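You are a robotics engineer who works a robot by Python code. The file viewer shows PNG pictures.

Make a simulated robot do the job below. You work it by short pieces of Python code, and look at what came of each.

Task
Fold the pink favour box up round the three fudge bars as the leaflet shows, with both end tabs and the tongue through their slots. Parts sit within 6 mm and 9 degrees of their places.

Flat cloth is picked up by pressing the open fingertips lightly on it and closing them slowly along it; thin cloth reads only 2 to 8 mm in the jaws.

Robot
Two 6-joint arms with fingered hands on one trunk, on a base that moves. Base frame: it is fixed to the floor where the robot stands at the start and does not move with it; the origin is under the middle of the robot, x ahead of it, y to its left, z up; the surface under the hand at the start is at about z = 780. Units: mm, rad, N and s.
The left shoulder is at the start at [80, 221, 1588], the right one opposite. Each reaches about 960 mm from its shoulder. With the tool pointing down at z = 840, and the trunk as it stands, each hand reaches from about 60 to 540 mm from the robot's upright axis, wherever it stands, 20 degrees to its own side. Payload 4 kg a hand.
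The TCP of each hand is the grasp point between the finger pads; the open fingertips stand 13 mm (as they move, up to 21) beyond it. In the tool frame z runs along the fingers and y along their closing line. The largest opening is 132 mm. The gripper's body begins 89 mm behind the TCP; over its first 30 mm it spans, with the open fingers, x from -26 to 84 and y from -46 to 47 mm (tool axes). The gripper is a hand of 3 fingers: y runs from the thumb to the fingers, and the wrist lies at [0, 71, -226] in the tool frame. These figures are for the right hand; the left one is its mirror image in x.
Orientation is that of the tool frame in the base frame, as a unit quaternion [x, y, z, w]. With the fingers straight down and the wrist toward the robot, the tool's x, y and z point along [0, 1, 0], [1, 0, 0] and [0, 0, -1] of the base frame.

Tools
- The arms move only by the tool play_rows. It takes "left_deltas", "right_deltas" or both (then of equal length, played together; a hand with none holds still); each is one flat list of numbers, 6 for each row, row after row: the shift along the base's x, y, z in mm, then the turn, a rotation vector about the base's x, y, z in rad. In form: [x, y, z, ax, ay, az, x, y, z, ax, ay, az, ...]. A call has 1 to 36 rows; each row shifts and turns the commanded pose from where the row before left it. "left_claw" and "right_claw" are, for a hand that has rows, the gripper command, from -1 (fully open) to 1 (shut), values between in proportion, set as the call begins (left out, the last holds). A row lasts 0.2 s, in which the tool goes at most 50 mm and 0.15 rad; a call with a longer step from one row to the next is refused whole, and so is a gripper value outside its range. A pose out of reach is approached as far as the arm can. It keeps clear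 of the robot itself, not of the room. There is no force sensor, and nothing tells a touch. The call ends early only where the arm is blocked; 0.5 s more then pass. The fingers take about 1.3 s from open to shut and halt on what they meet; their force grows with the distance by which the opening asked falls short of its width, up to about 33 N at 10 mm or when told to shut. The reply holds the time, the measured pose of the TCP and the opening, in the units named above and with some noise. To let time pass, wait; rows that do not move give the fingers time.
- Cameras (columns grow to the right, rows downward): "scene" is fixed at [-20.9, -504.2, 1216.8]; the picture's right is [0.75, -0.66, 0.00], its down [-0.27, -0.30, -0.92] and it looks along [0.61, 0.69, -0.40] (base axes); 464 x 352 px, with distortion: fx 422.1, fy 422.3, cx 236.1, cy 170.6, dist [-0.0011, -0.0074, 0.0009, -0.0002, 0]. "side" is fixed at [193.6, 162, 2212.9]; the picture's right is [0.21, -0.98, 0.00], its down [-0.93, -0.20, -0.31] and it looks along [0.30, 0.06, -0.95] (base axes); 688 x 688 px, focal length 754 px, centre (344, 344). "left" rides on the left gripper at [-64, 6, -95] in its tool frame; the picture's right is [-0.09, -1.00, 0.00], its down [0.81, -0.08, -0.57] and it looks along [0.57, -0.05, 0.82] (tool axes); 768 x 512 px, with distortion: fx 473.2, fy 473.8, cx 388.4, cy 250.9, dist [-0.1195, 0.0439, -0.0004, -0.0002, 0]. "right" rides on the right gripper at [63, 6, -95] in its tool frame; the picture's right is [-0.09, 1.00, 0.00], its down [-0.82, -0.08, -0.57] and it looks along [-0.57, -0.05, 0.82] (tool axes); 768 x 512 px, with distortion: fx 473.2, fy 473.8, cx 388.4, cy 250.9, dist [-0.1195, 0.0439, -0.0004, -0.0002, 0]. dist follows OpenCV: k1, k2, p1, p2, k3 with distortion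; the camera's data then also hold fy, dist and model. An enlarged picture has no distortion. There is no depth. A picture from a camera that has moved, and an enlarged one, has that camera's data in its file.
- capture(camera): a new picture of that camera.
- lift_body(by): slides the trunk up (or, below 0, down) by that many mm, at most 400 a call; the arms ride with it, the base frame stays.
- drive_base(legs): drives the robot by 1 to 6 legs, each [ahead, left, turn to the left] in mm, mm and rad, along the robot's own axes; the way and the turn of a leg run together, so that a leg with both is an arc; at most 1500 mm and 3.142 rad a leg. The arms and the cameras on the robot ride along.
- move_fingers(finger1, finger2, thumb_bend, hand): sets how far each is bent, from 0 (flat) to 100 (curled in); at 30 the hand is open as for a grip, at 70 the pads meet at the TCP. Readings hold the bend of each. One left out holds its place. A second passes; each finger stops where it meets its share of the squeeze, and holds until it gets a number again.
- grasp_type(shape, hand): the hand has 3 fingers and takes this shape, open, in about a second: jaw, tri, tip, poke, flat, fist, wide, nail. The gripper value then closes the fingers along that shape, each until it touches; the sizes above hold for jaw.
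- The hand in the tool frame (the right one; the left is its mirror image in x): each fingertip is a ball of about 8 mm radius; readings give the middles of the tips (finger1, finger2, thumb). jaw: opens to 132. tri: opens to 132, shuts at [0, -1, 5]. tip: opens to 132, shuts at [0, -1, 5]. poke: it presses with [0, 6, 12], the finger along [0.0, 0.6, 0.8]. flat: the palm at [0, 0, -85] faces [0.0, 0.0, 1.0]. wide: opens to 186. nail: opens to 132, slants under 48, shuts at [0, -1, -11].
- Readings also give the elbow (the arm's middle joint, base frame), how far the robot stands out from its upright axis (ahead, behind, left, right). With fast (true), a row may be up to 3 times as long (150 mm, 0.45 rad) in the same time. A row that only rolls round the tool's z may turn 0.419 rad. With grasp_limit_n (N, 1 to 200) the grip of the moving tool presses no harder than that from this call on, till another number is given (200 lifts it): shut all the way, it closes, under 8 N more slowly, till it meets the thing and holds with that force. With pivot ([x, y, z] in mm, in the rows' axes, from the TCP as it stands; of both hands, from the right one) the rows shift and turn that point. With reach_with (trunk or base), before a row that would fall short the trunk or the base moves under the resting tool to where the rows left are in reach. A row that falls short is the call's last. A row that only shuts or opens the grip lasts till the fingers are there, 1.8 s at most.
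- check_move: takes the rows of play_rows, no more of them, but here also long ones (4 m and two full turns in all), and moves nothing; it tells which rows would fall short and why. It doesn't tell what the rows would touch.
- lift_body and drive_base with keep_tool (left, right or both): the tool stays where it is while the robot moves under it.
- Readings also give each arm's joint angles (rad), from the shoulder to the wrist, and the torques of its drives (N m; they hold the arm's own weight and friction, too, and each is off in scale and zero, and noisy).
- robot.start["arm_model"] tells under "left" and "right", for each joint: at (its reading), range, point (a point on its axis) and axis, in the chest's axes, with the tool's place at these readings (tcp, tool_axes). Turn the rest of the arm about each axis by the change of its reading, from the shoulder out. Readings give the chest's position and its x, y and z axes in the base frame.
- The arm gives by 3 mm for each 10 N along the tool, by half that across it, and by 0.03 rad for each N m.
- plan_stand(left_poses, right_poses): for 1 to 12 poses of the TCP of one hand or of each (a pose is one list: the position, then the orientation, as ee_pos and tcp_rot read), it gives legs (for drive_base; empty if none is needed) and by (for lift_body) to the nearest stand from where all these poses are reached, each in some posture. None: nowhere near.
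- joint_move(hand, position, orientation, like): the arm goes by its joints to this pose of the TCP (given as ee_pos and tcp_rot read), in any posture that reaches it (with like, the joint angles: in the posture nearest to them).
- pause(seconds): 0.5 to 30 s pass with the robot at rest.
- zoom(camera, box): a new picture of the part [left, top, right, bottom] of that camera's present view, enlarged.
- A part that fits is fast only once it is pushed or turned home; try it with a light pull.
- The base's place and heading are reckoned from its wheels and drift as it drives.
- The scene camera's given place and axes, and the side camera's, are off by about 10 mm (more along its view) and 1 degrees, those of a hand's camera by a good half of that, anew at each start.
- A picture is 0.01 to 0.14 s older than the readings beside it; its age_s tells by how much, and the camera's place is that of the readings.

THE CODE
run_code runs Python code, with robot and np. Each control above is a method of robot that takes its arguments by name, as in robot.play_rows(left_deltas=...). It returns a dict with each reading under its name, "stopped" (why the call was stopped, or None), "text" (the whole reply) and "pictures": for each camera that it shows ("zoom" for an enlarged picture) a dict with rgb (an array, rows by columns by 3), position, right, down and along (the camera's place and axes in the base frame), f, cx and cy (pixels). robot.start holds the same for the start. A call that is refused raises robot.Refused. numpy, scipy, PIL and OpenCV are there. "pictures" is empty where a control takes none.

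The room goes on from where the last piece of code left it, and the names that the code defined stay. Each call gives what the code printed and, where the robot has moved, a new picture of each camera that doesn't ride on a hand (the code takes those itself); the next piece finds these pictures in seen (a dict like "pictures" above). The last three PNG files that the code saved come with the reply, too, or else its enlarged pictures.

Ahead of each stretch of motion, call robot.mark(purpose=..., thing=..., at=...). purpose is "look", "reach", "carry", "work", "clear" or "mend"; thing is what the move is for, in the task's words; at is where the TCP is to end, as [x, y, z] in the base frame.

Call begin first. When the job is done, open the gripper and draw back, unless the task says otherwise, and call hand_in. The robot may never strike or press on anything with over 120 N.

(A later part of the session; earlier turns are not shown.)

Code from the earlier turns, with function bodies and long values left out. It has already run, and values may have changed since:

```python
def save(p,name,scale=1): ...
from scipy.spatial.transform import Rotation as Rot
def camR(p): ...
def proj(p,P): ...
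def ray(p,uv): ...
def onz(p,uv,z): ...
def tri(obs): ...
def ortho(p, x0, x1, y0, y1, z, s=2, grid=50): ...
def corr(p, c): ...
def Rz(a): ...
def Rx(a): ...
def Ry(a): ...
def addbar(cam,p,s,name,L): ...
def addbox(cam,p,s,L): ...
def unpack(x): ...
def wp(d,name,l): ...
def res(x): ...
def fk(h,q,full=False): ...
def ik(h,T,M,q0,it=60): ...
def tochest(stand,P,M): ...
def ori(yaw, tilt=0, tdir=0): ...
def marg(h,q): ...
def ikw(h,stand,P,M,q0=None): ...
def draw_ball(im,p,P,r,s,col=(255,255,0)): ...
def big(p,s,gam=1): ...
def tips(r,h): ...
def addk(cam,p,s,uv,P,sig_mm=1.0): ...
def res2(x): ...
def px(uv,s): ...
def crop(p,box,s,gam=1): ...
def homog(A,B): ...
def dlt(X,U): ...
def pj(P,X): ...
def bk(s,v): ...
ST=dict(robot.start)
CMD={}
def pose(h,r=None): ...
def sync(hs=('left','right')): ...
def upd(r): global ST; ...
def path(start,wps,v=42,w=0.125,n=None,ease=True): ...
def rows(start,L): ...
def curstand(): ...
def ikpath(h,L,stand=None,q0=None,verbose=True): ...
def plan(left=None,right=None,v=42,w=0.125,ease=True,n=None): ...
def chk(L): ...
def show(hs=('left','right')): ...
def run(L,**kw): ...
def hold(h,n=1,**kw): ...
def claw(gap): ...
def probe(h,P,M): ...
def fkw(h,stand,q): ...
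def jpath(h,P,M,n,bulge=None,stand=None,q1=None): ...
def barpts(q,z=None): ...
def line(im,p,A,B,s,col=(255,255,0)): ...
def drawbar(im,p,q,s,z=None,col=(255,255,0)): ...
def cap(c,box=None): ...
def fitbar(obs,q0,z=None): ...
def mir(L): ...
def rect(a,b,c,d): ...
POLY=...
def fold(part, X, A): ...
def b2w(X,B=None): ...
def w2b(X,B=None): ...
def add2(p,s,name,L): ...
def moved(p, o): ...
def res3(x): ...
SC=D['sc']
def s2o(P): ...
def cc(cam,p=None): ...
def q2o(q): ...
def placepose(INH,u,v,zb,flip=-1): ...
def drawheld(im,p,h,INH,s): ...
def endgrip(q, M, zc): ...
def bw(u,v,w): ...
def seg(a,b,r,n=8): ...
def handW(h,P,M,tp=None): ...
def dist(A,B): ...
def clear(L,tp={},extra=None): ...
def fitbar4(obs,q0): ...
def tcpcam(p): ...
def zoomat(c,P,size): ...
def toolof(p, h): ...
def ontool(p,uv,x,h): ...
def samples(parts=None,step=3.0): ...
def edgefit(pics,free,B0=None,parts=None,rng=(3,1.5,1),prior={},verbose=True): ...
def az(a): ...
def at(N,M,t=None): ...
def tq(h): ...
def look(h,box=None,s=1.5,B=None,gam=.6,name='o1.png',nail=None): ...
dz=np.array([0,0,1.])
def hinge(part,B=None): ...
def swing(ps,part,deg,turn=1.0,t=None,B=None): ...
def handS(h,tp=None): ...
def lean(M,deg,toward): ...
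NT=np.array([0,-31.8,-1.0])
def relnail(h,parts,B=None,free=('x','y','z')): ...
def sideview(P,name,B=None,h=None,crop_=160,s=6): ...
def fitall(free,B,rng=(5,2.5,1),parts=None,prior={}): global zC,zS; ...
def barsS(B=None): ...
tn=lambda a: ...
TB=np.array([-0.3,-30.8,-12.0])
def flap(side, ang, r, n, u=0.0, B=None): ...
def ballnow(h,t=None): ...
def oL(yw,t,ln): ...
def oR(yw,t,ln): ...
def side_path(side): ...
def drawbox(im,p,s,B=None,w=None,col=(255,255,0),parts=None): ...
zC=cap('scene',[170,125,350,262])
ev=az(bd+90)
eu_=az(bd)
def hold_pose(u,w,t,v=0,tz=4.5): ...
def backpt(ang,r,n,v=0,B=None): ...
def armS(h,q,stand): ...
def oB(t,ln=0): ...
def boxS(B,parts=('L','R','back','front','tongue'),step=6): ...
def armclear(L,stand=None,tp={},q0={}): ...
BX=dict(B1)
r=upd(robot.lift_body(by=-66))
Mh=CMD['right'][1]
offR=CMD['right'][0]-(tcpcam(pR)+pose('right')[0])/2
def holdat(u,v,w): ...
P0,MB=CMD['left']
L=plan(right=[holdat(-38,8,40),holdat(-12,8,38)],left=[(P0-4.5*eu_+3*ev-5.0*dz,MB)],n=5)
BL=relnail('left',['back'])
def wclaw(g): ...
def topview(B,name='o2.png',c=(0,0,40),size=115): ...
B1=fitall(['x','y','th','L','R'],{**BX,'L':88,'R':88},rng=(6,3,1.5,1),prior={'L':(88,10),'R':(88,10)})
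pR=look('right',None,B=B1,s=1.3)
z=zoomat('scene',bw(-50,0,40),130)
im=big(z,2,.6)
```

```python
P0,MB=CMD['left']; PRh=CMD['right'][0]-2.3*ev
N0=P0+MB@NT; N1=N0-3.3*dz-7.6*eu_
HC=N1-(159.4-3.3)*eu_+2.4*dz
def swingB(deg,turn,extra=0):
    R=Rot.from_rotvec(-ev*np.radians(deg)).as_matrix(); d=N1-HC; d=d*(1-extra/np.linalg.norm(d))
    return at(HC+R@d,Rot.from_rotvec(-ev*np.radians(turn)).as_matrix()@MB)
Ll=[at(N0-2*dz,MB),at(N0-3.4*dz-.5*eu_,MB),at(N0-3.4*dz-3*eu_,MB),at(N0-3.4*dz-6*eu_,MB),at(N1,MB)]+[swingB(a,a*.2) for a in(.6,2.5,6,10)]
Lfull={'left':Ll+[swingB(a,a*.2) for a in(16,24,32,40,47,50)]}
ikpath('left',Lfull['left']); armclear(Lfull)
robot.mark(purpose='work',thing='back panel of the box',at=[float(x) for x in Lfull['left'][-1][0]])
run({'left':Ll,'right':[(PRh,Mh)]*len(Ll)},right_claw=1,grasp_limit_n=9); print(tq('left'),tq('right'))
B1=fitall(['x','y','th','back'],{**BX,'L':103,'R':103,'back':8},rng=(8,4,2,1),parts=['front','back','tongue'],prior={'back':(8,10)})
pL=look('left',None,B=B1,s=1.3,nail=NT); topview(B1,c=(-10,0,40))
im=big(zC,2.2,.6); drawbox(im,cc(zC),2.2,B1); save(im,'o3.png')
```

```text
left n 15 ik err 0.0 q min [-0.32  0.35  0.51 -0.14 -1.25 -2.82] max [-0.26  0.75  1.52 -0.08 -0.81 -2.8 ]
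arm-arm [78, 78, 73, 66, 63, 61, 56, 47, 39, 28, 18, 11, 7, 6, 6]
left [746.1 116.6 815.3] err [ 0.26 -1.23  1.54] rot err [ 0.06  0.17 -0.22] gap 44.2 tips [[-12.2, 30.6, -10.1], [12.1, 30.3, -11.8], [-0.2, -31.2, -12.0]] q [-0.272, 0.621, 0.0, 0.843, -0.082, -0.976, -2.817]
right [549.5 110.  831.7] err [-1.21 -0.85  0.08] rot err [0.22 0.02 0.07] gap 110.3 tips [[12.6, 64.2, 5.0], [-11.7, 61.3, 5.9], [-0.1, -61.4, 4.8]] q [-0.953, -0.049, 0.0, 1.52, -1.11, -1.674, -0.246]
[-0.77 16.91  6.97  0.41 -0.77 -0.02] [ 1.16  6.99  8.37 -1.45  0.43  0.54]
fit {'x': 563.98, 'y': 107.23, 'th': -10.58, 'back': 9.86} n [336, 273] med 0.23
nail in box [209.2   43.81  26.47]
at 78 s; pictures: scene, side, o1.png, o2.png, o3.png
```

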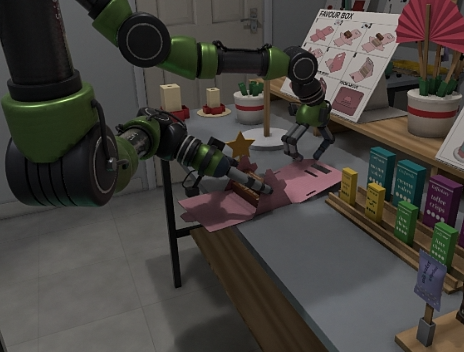

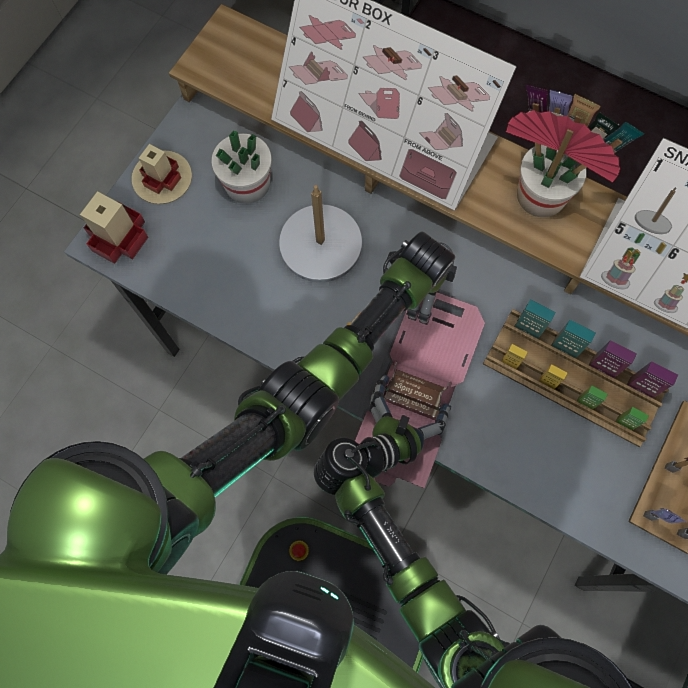

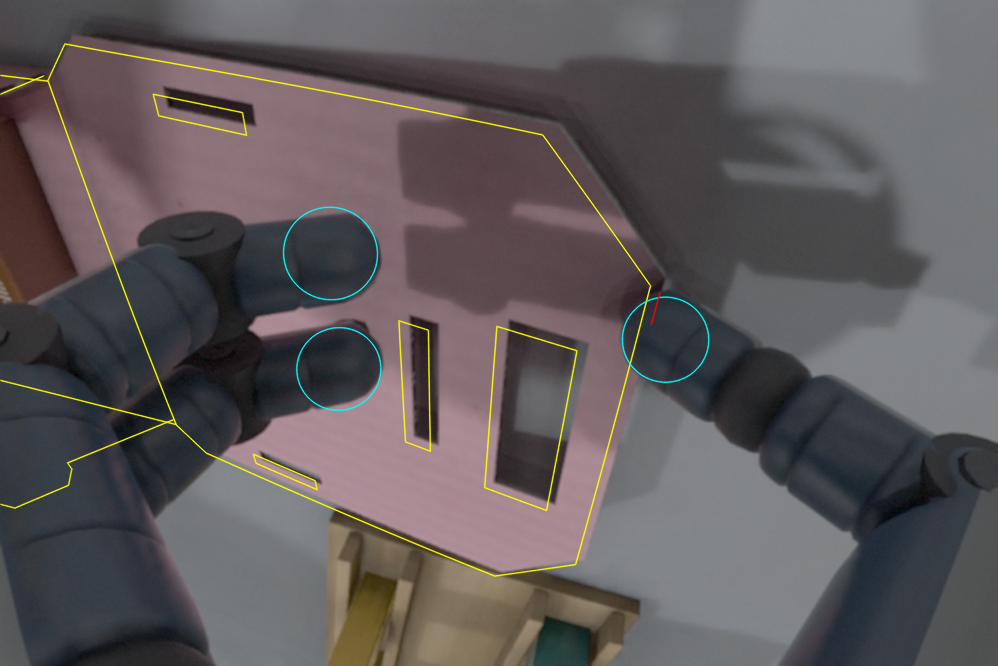

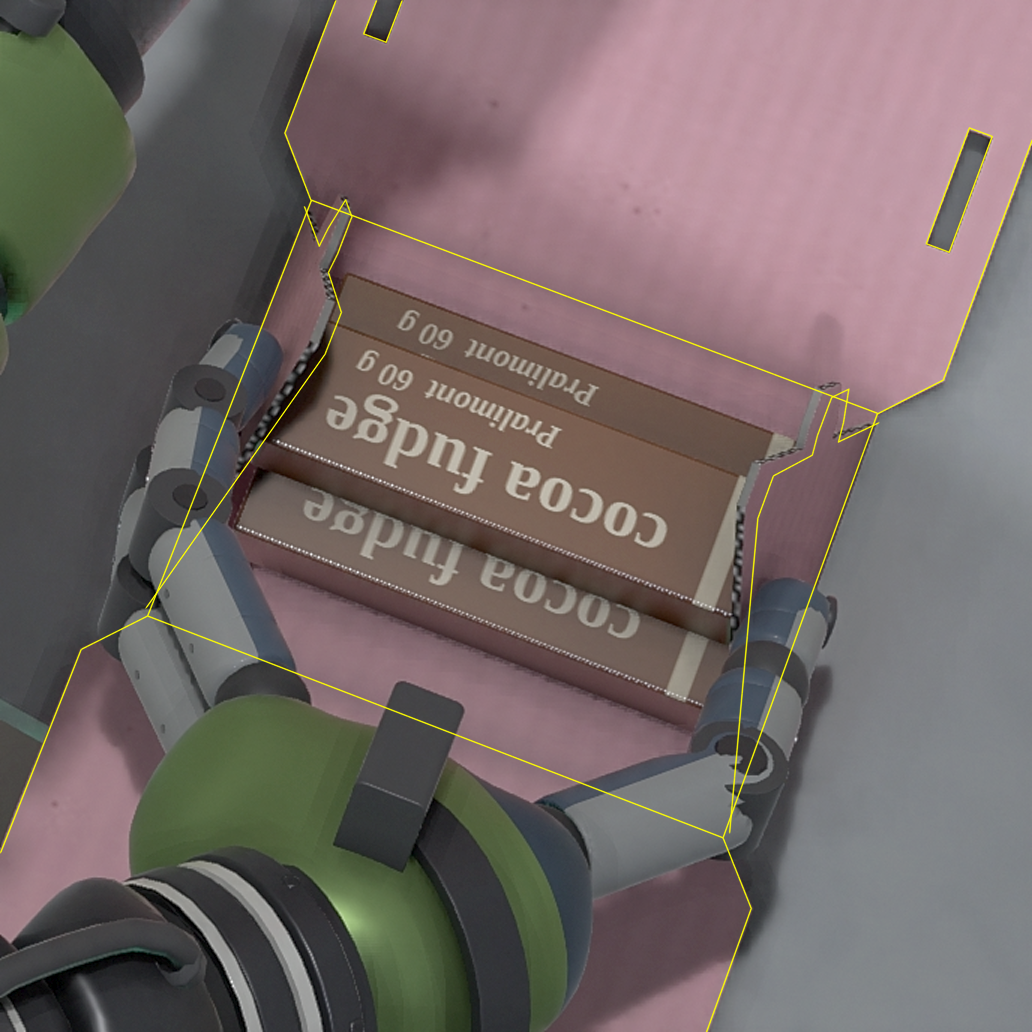

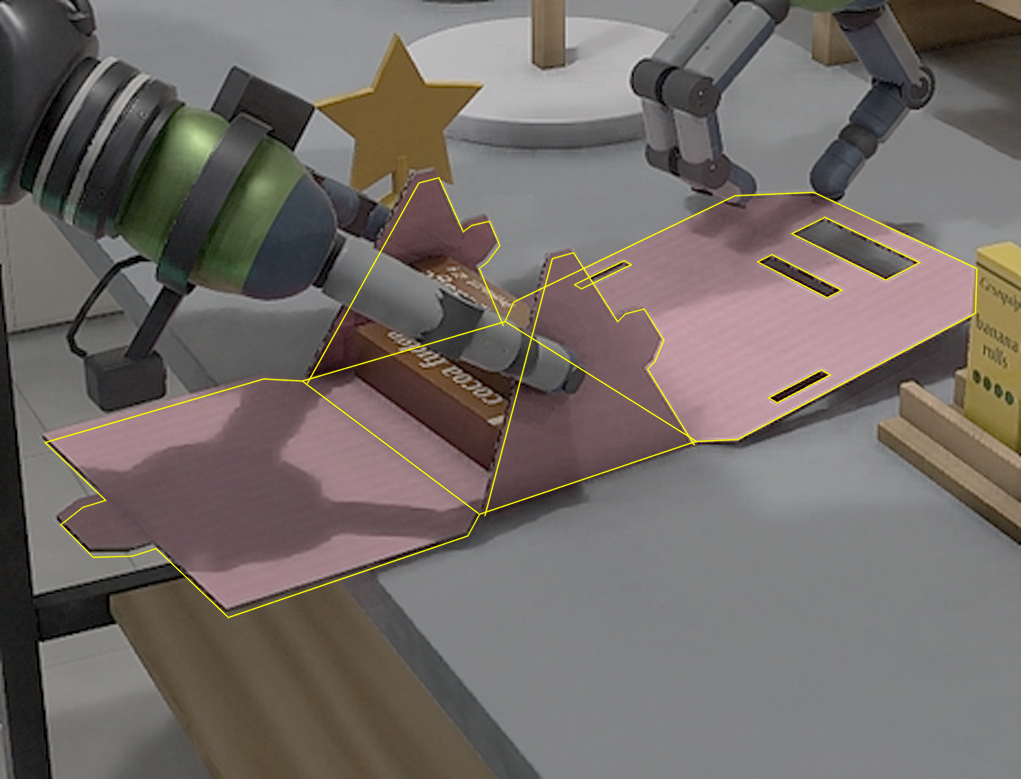

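```python
L={'left':[swingB(a,2+(a-10)*.15,e) for a,e in((13,.5),(19,1),(26,1.4),(33,1.7),(40,2),(45,2),(47,2))]}
chk(L); armclear(L)
run(L); print(tq('left'))
B1=fitall(['x','y','th','back','pitch'],{**B1,'back':46},rng=(8,4,2,1),parts=['front','back','tongue'],prior={'back':(46,10)})
pL=look('left',None,B=B1,s=1.3,nail=NT)
zC=cap('scene',[170,90,370,245]); im=big(zC,2.2,.6); drawbox(im,cc(zC),2.2,B1); save(im,'o3.png')
```

```text
left n 7 ik err 0.0 q min [-0.31  0.38  0.9  -0.12 -1.26 -2.82] max [-0.27  0.59  1.45 -0.08 -1.   -2.81]
every row is in reach
left fingertips at the last pose, as now bent (base frame): [[673.0, 143.0, 910.0], [668.0, 119.0, 912.0], [731.0, 118.0, 905.0]]
arm-arm [34, 26, 18, 13, 9, 7, 7]
left [700.1 124.2 899.2] err [ 1.14 -2.52  2.15] rot err [-0.12 -0.29  0.12] gap 43.8 tips [[-12.2, 30.6, -10.1], [12.1, 30.3, -11.8], [0.0, -29.7, -11.9]] q [-0.312, 0.394, 0.0, 1.449, -0.122, -1.26, -2.803]
[-1.32 12.41  6.56  0.55 -0.66  0.05]
fit {'x': 563.78, 'y': 107.41, 'th': -10.7, 'back': 48.24, 'pitch': 0.81} n [325, 389] med 0.23
nail in box [162.13  41.97 117.77]
at 80 s; pictures: scene, side, o1.png, o3.png
```

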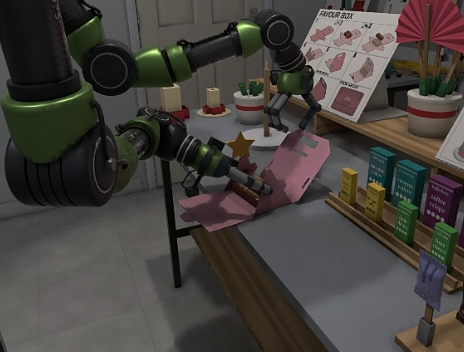

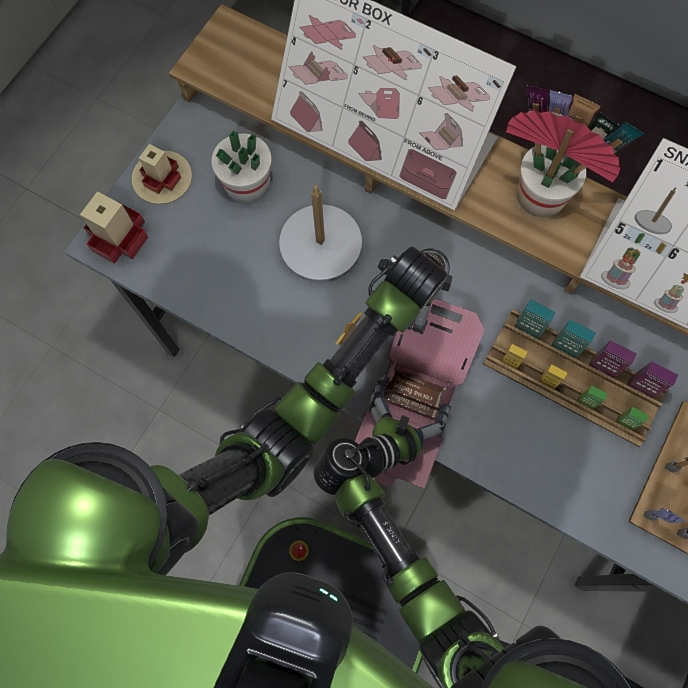

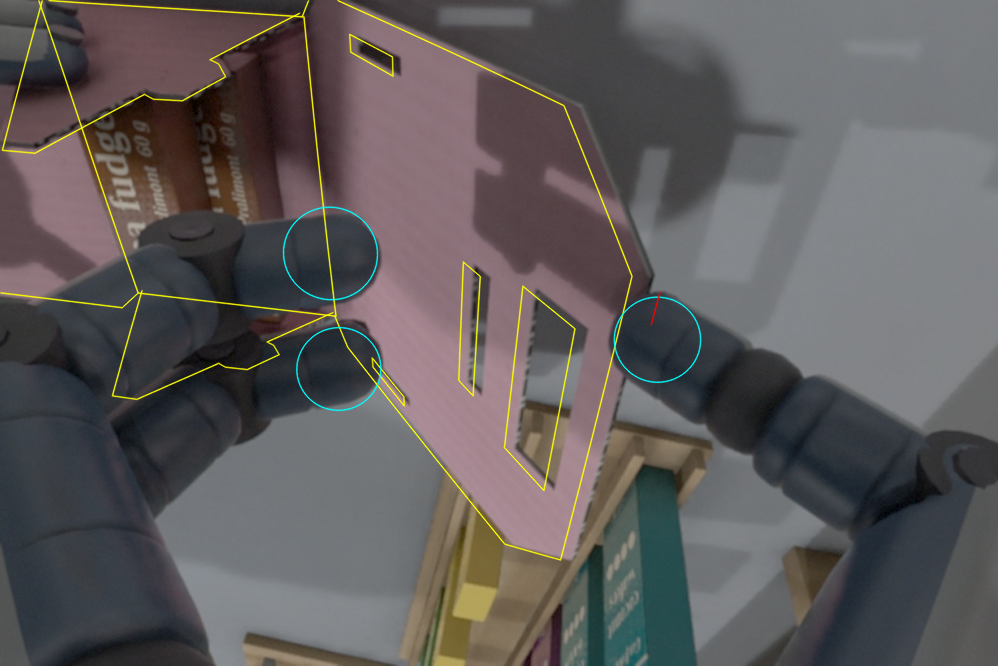

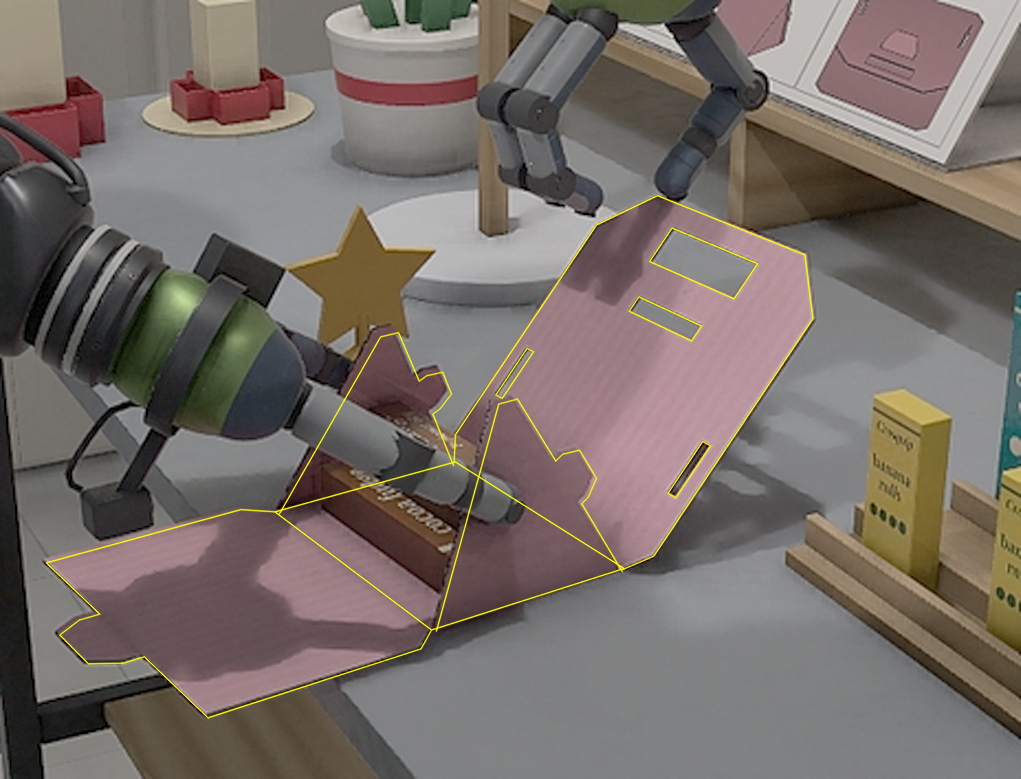

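```python
BX={**B1,'pitch':0}; bd=np.degrees(BX['th']); ev=az(bd+90); eu_=az(bd)
LOFF=CMD['left'][0]-tcpcam(pL)+np.array([2.8,1.0,0.3]); print(LOFF)
def oB(t,ln=0,yw=0): return lean(ori(bd+180+yw,t,bd+180+yw),ln,bd-90)
print(w2b(ballnow('left')-LOFF))
L=plan(left=[at(backpt(48,177,0,41)+LOFF,oB(11,5,2),TB),at(backpt(42,180,0,40)+LOFF,oB(14,7,5),TB),at(backpt(32,180,0,39)+LOFF,oB(17,9,8),TB)],right=[(CMD['right'][0],Mh),(CMD['right'][0]-2.3*ev,Mh)],n=5)
chk(L); armclear(L)
robot.mark(purpose='reach',thing='back panel of the box',at=[float(x) for x in L['left'][-1][0]])
run(L,right_claw=-0.68); print(ST['right_bend'])
for a0 in(15,22,29):
    B2=edgefit([cap('scene',[250,120,370,210])],['back'],{**BX,'back':a0},parts=['back'],rng=(8,4,2),prior={'back':(a0,20)})
zC=cap('scene',[170,90,370,245]); im=big(zC,2.2,.6); drawbox(im,cc(zC),2.2,{**B2,'L':90,'R':90}); save(im,'o3.png')
zT=topview({**B2,'L':90,'R':90},c=(-10,0,40)); pR=look('right',None,B={**B2,'L':90,'R':90},s=1.3)
```

```text
[ 0.34  3.14 -0.86]
[161.44  41.5  125.04]
left n 5 ik err 0.0 q min [-0.3   0.41  1.01 -0.11 -1.34 -2.8 ] max [-0.24  0.62  1.43 -0.01 -1.23 -2.72]
right n 5 ik err 0.0 q min [-0.96 -0.05  1.51 -1.11 -1.68 -0.25] max [-0.96 -0.04  1.51 -1.11 -1.68 -0.24]
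every row is in reach
left fingertips at the last pose, as now bent (base frame): [[713.0, 126.0, 891.0], [712.0, 102.0, 895.0], [769.0, 109.0, 876.0]]
right fingertips at the last pose, as now bent (base frame): [[559.0, 172.0, 818.0], [573.0, 167.0, 837.0], [542.0, 47.0, 828.0]]
arm-arm [7, 12, 22, 36, 44]
left [738.2 109.  873.1] err [ 0.91 -3.21 -1.05] rot err [ 0.14  0.2  -0.36] gap 43.7 tips [[-12.2, 30.6, -10.1], [12.1, 30.3, -11.8], [-1.1, -30.7, -10.9]] q [-0.25, 0.635, 0.0, 0.993, -0.012, -1.222, -2.712]
right [550.3 108.8 831.2] err [ 0.02  0.21 -0.42] rot err [ 0.06 -0.07 -0.14] gap 157.3 tips [[12.0, 86.1, -1.8], [-11.8, 86.5, -3.3], [-0.2, -87.0, -3.1]] q [-0.949, -0.051, 0.0, 1.52, -1.112, -1.672, -0.246]
[19.0, 18.0, 31.0]
fit {'back': 20.7} n [259] med 0.37
fit {'back': 20.71} n [259] med 0.39
fit {'back': 20.69} n [259] med 0.35
at 82 s; pictures: scene, side, o3.png, o2.png, o1.png
```

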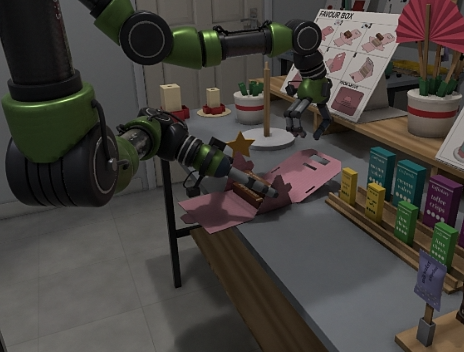

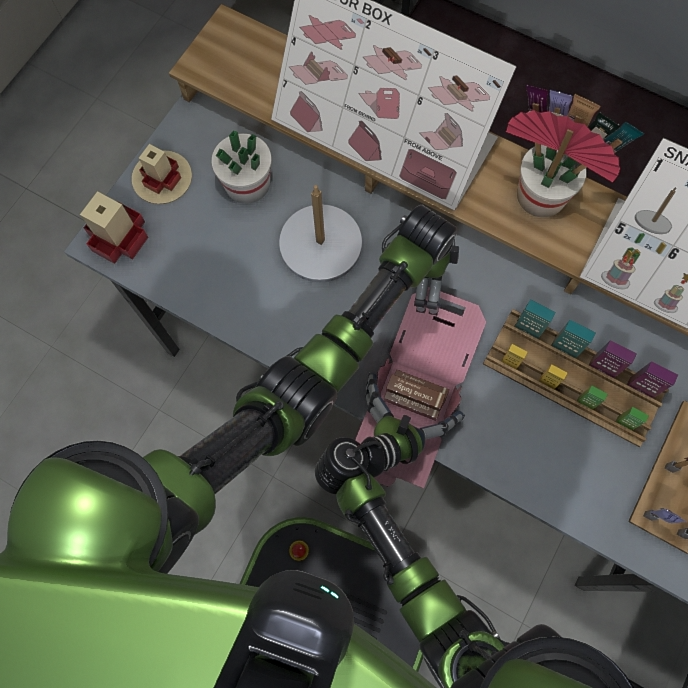

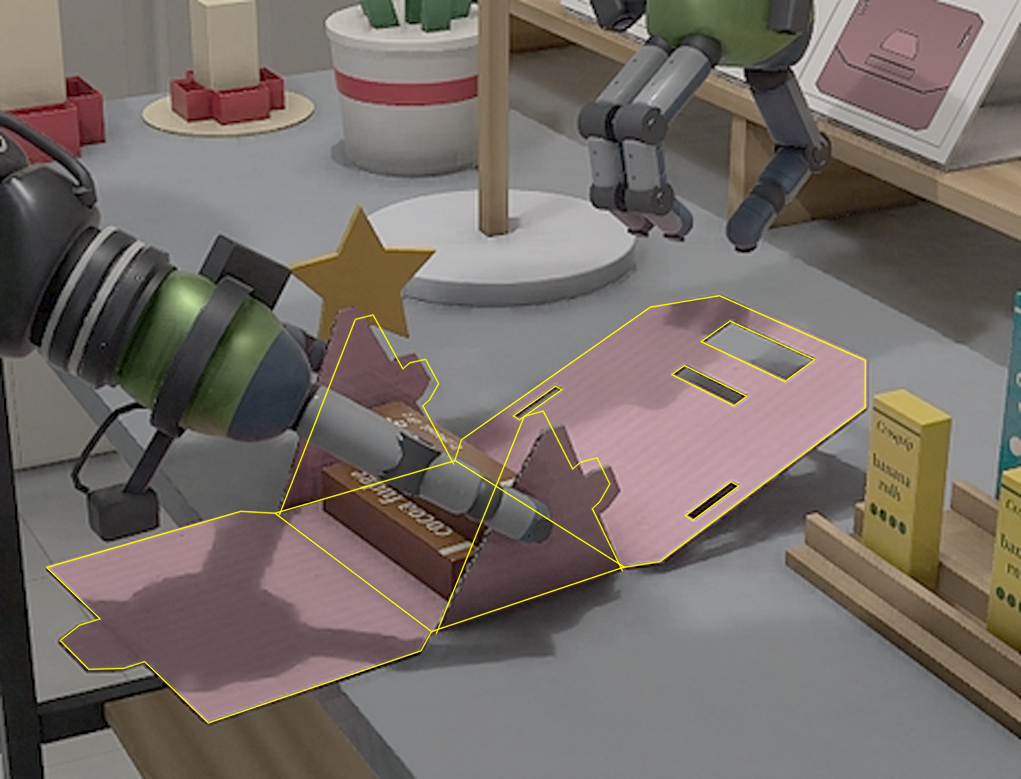

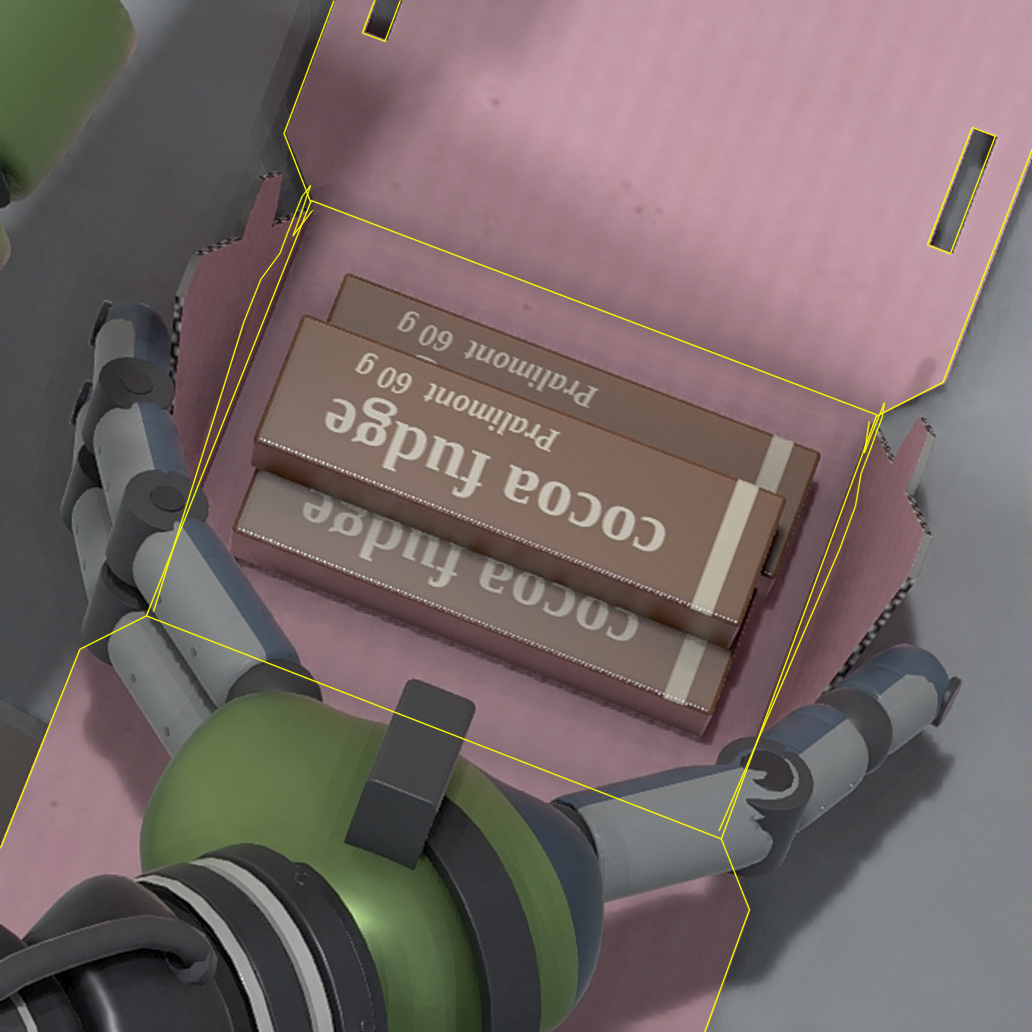

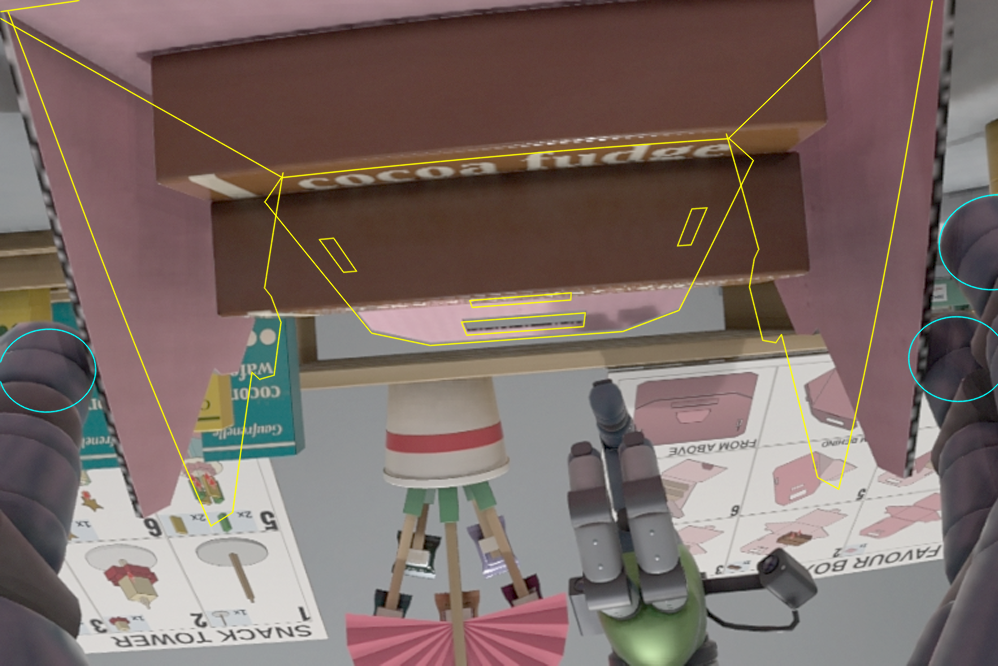

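```python
BX=fitall(['x','y','th','back'],{**BX,'back':20.7},rng=(3,1.5,1),parts=['front','back','tongue']); bd=np.degrees(BX['th']); ev=az(bd+90); eu_=az(bd)
W1=[at(backpt(22,179,0,40)+LOFF,oB(19,10,9),TB),at(backpt(20.7,170,13,40)+LOFF,oB(20,11,10),TB),at(backpt(21,151,10.5,40)+LOFF,oB(20,12,10),TB)]
L1=plan(left=W1,v=16,w=.08)['left']
def push(a,r=148,n=9.7): return at(backpt(a,r,n,40)+LOFF,oB(20-np.clip(a-25,0,60)*.05,12+np.clip(a-22,0,40)*.4,10),TB)
L={'left':L1+[push(a) for a in(26,34,43,53,63,73,82,89,93)]}
chk(L); armclear(L); clear(L)
print([round(dist(handW('left',*a),boxS(BX,['back']))) for a in L1])
Lx={'left':[push(a) for a in(100,108,117)]}; armclear(Lx,q0={'left':np.array([-.2,.2,0,1.7,.3,-1.4,-2.7])});
```

```text
fit {'x': 564.07, 'y': 107.22, 'th': -10.8, 'back': 20.83} n [333, 378] med 0.22
left n 15 ik err 0.0 q min [-0.24  0.16  0.64  0.   -1.48 -2.74] max [-0.13  0.75  1.79  0.33 -1.03 -2.65]
every row is in reach
left fingertips at the last pose, as now bent (base frame): [[566.0, 158.0, 943.0], [566.0, 136.0, 954.0], [623.0, 137.0, 928.0]]
arm-arm [52, 66, 76, 82, 66, 56, 46, 36, 30, 26, 26, 28, 33, 36, 36]
left clear {'star': 70, 'pole': 129, 'yellow': 140, 'teal': 144, 'rack': 122, 'lantern': 476, 'pot': 321, 'other': 61}
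[21, 12, 6, 7, 4, 1]
arm-arm [34, 32, 24]
at 82 s; pictures: scene, side, 301_zoom.png, 302_zoom.png
```

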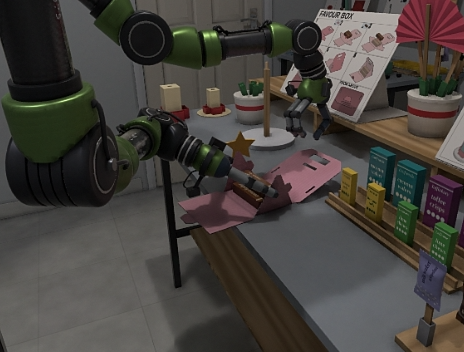

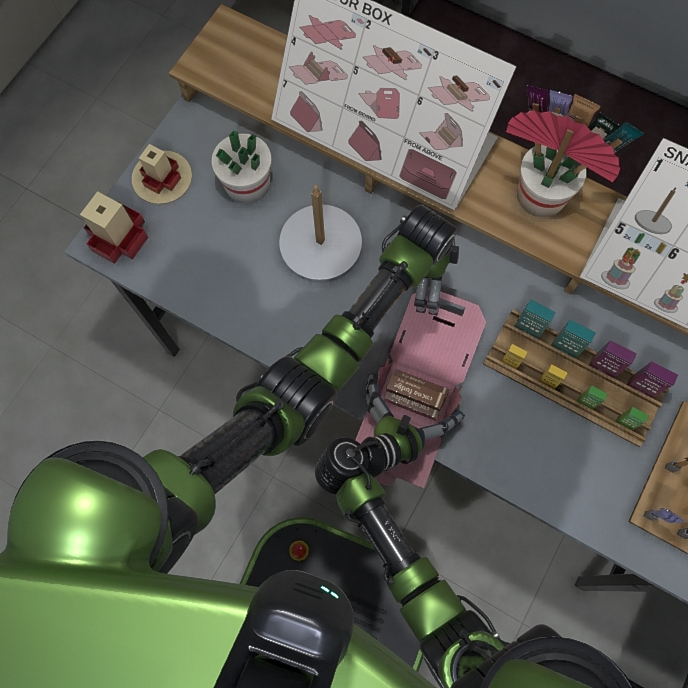

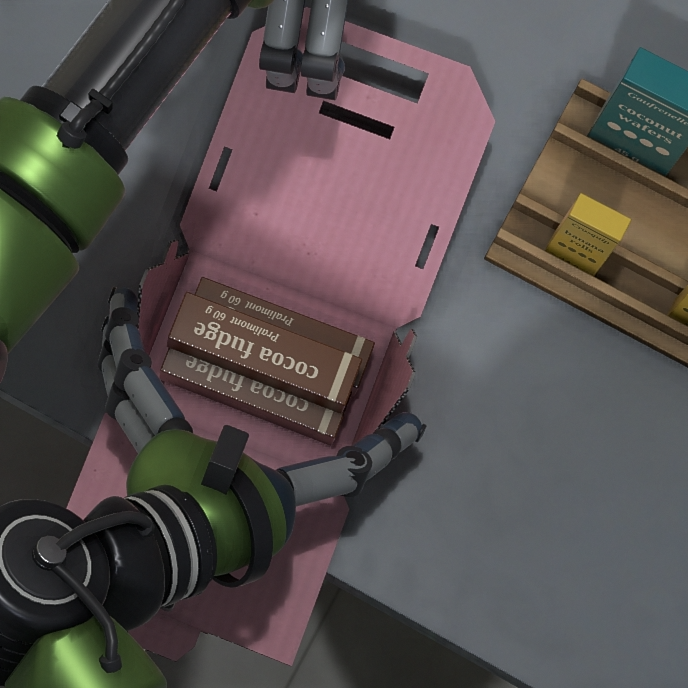

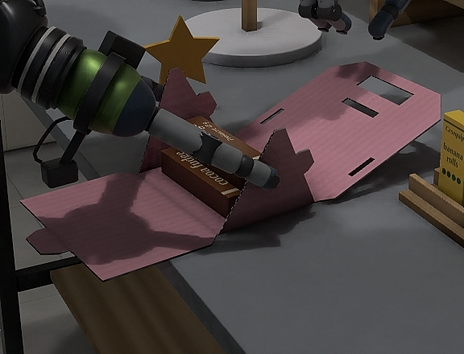

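```python
robot.mark(purpose='work',thing='back panel of the box',at=[float(x) for x in push(117)[0]])
Ll=L1+[push(a) for a in(26,33,38)]
run({'left':Ll,'right':[CMD['right']]*len(Ll)},right_claw=wclaw(141),grasp_limit_n=200); print(ST['right_bend'])
B1=fitall(['x','y','th','back'],{**BX,'back':38},rng=(6,3,1.5),parts=['front','back','tongue'])
def flapview(B,name='o2.png',size=90):
    z=zoomat('side',b2w([10,0,45],B),115); q=cc(z); out=[]
    for part,sg in(('L',1),('R',-1)):
        s=4; im=big(z,s,.6)
        for ang,col in((88,(0,255,255)),(90,(255,255,0)),(92,(255,0,0))):
            W=b2w(fold(part,np.c_[np.array(POLY[part][0])*SC,np.zeros(10)],{part:ang}),B)
            for i in((2,3,7) if ang!=90 else range(9)): line(im,q,W[i],W[i+1],s,col)
        u,v=(proj(q,b2w([18,sg*65,55],B))*s).astype(int); out.append(im[max(0,v-380):v+380,max(0,u-280):u+280])
    h=min(o.shape[0] for o in out); save(np.hstack([o[:h] for o in out]),name); return z
zT=flapview(B1); topview({**B1,'L':90,'R':90},'o3.png',c=(-10,0,40)); pR=look('right',None,B={**B1,'L':90,'R':90},s=1.3)
```

```text
left [706.8 116.6 865.2] err [-1.4  -0.88  0.44] rot err [-0.01  0.12 -0.35] gap 43.9 tips [[-12.2, 30.6, -10.1], [12.1, 30.3, -11.8], [-1.1, -30.7, -10.9]] q [-0.19, 0.532, 0.0, 1.114, 0.175, -1.248, -2.737]
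right [550.3 108.9 831.1] err [ 0.02  0.31 -0.52] rot err [ 0.06 -0.07 -0.14] gap 121.0 tips [[12.0, 68.2, 6.2], [-11.7, 67.5, 5.9], [0.6, -68.1, 3.1]] q [-0.948, -0.051, 0.0, 1.52, -1.112, -1.67, -0.246]
[33.0, 33.0, 34.0]
fit {'x': 563.48, 'y': 106.65, 'th': -10.89, 'back': 38.03} n [336, 384] med 0.22
at 84 s; pictures: scene, side, o2.png, o3.png, o1.png
```

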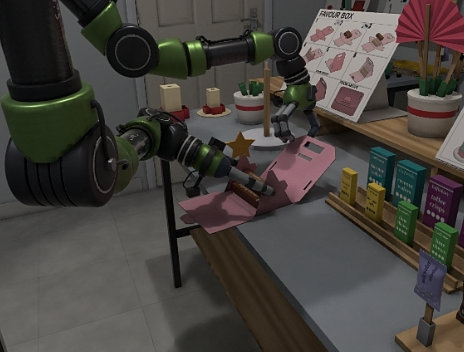

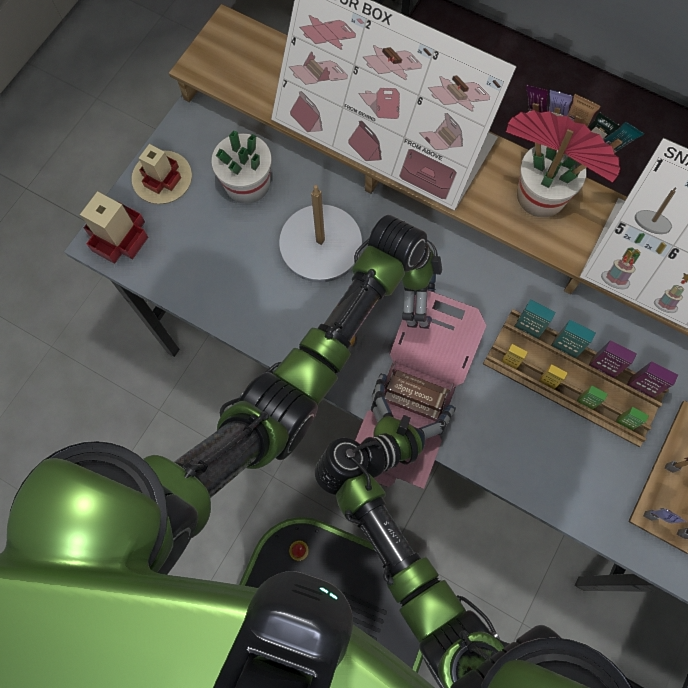

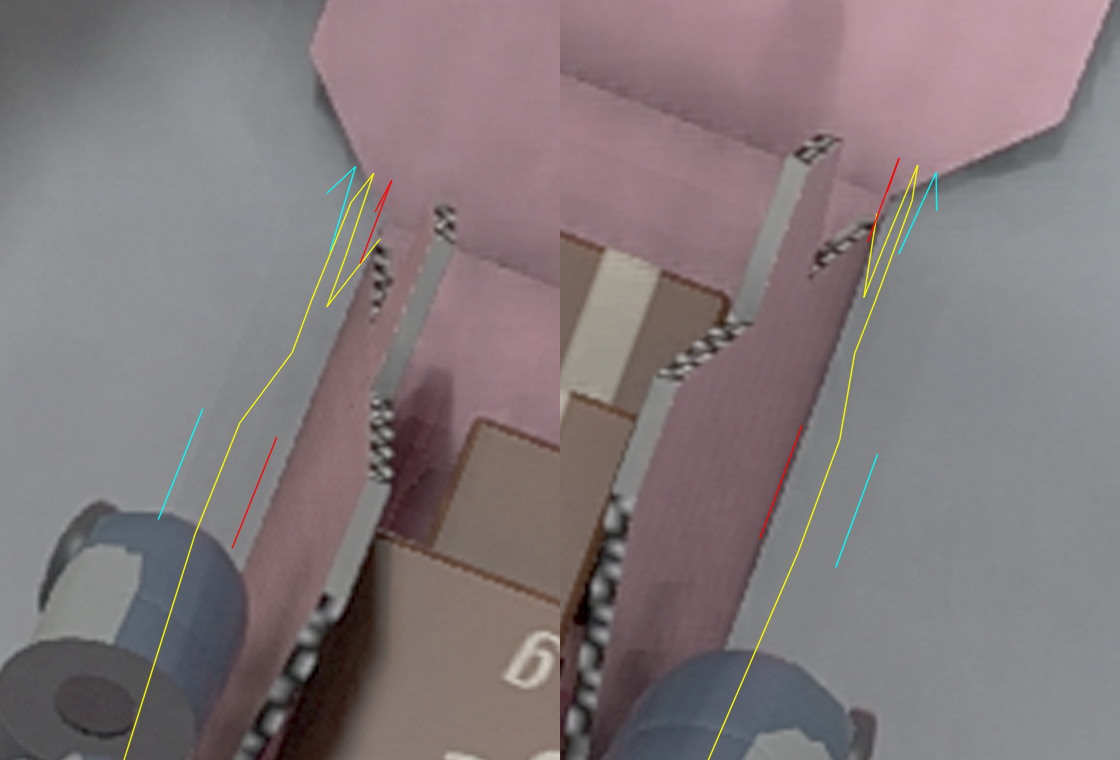

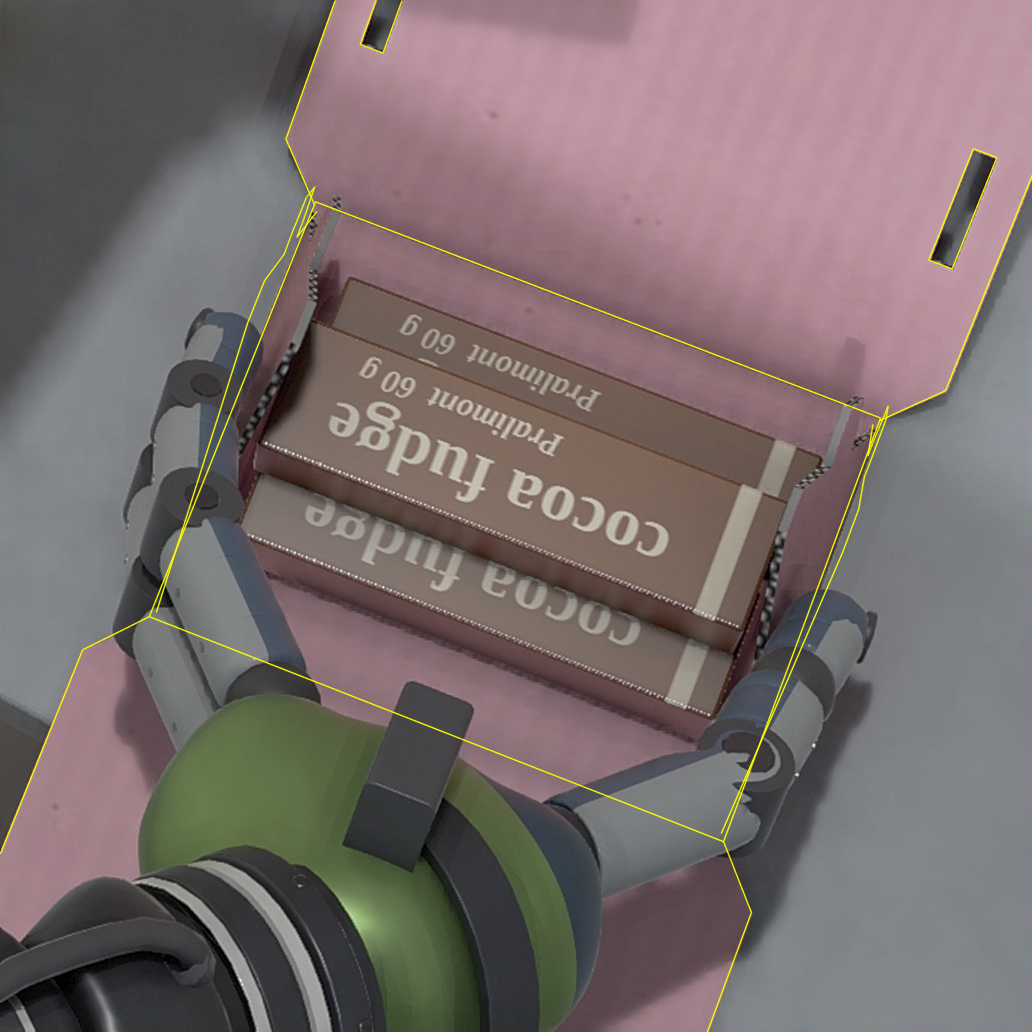

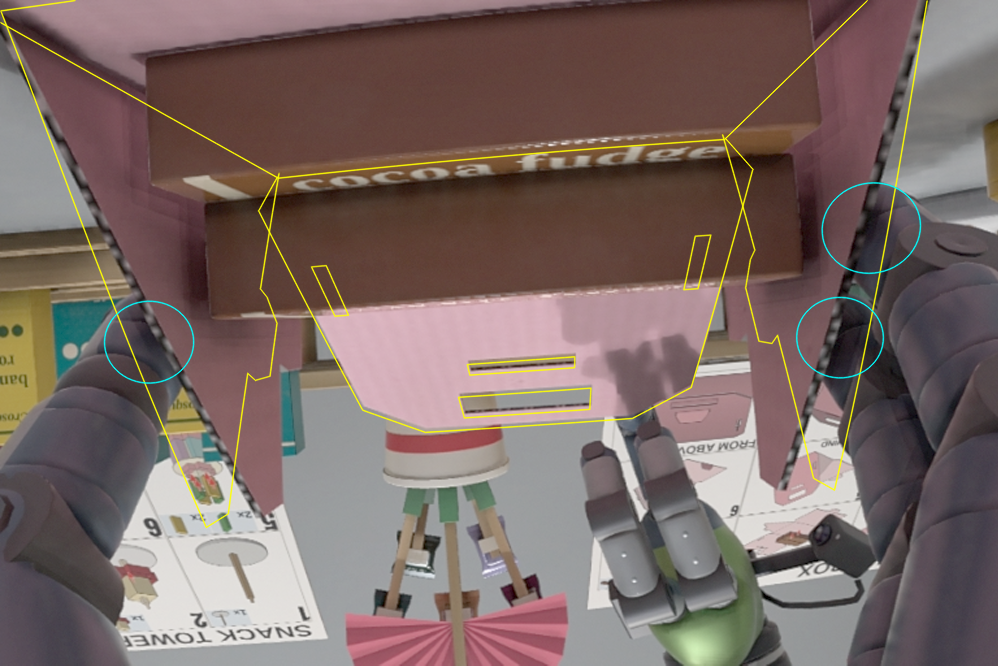

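```python
Ll=[push(a) for a in(42,49,55)]
run({'left':Ll,'right':[CMD['right']]*len(Ll)},right_claw=wclaw(137)); print(ST['right_bend'])
B1=fitall(['x','y','th','back'],{**B1,'back':55},rng=(6,3,1.5),parts=['front','back','tongue'])
zT=flapview(B1); pR=look('right',None,B={**B1,'L':90,'R':90},s=1.3)
```

```text
left [678.7 120.4 897.3] err [-0.27 -2.59  0.08] rot err [-0.28  0.17 -0.13] gap 43.1 tips [[-12.2, 30.6, -10.1], [12.1, 30.3, -11.8], [-0.1, -30.9, -11.2]] q [-0.155, 0.421, 0.0, 1.354, 0.29, -1.342, -2.726]
right [550.3 108.9 831. ] err [ 0.02  0.31 -0.62] rot err [ 0.06 -0.07 -0.14] gap 133.5 tips [[11.8, 77.3, 3.4], [-12.0, 76.9, 4.4], [0.1, -77.5, 3.0]] q [-0.948, -0.049, 0.0, 1.52, -1.112, -1.67, -0.246]
[27.0, 28.0, 27.0]
fit {'x': 563.82, 'y': 106.75, 'th': -10.86, 'back': 54.69} n [333, 387] med 0.37
at 86 s; pictures: scene, side, o2.png, o1.png
```

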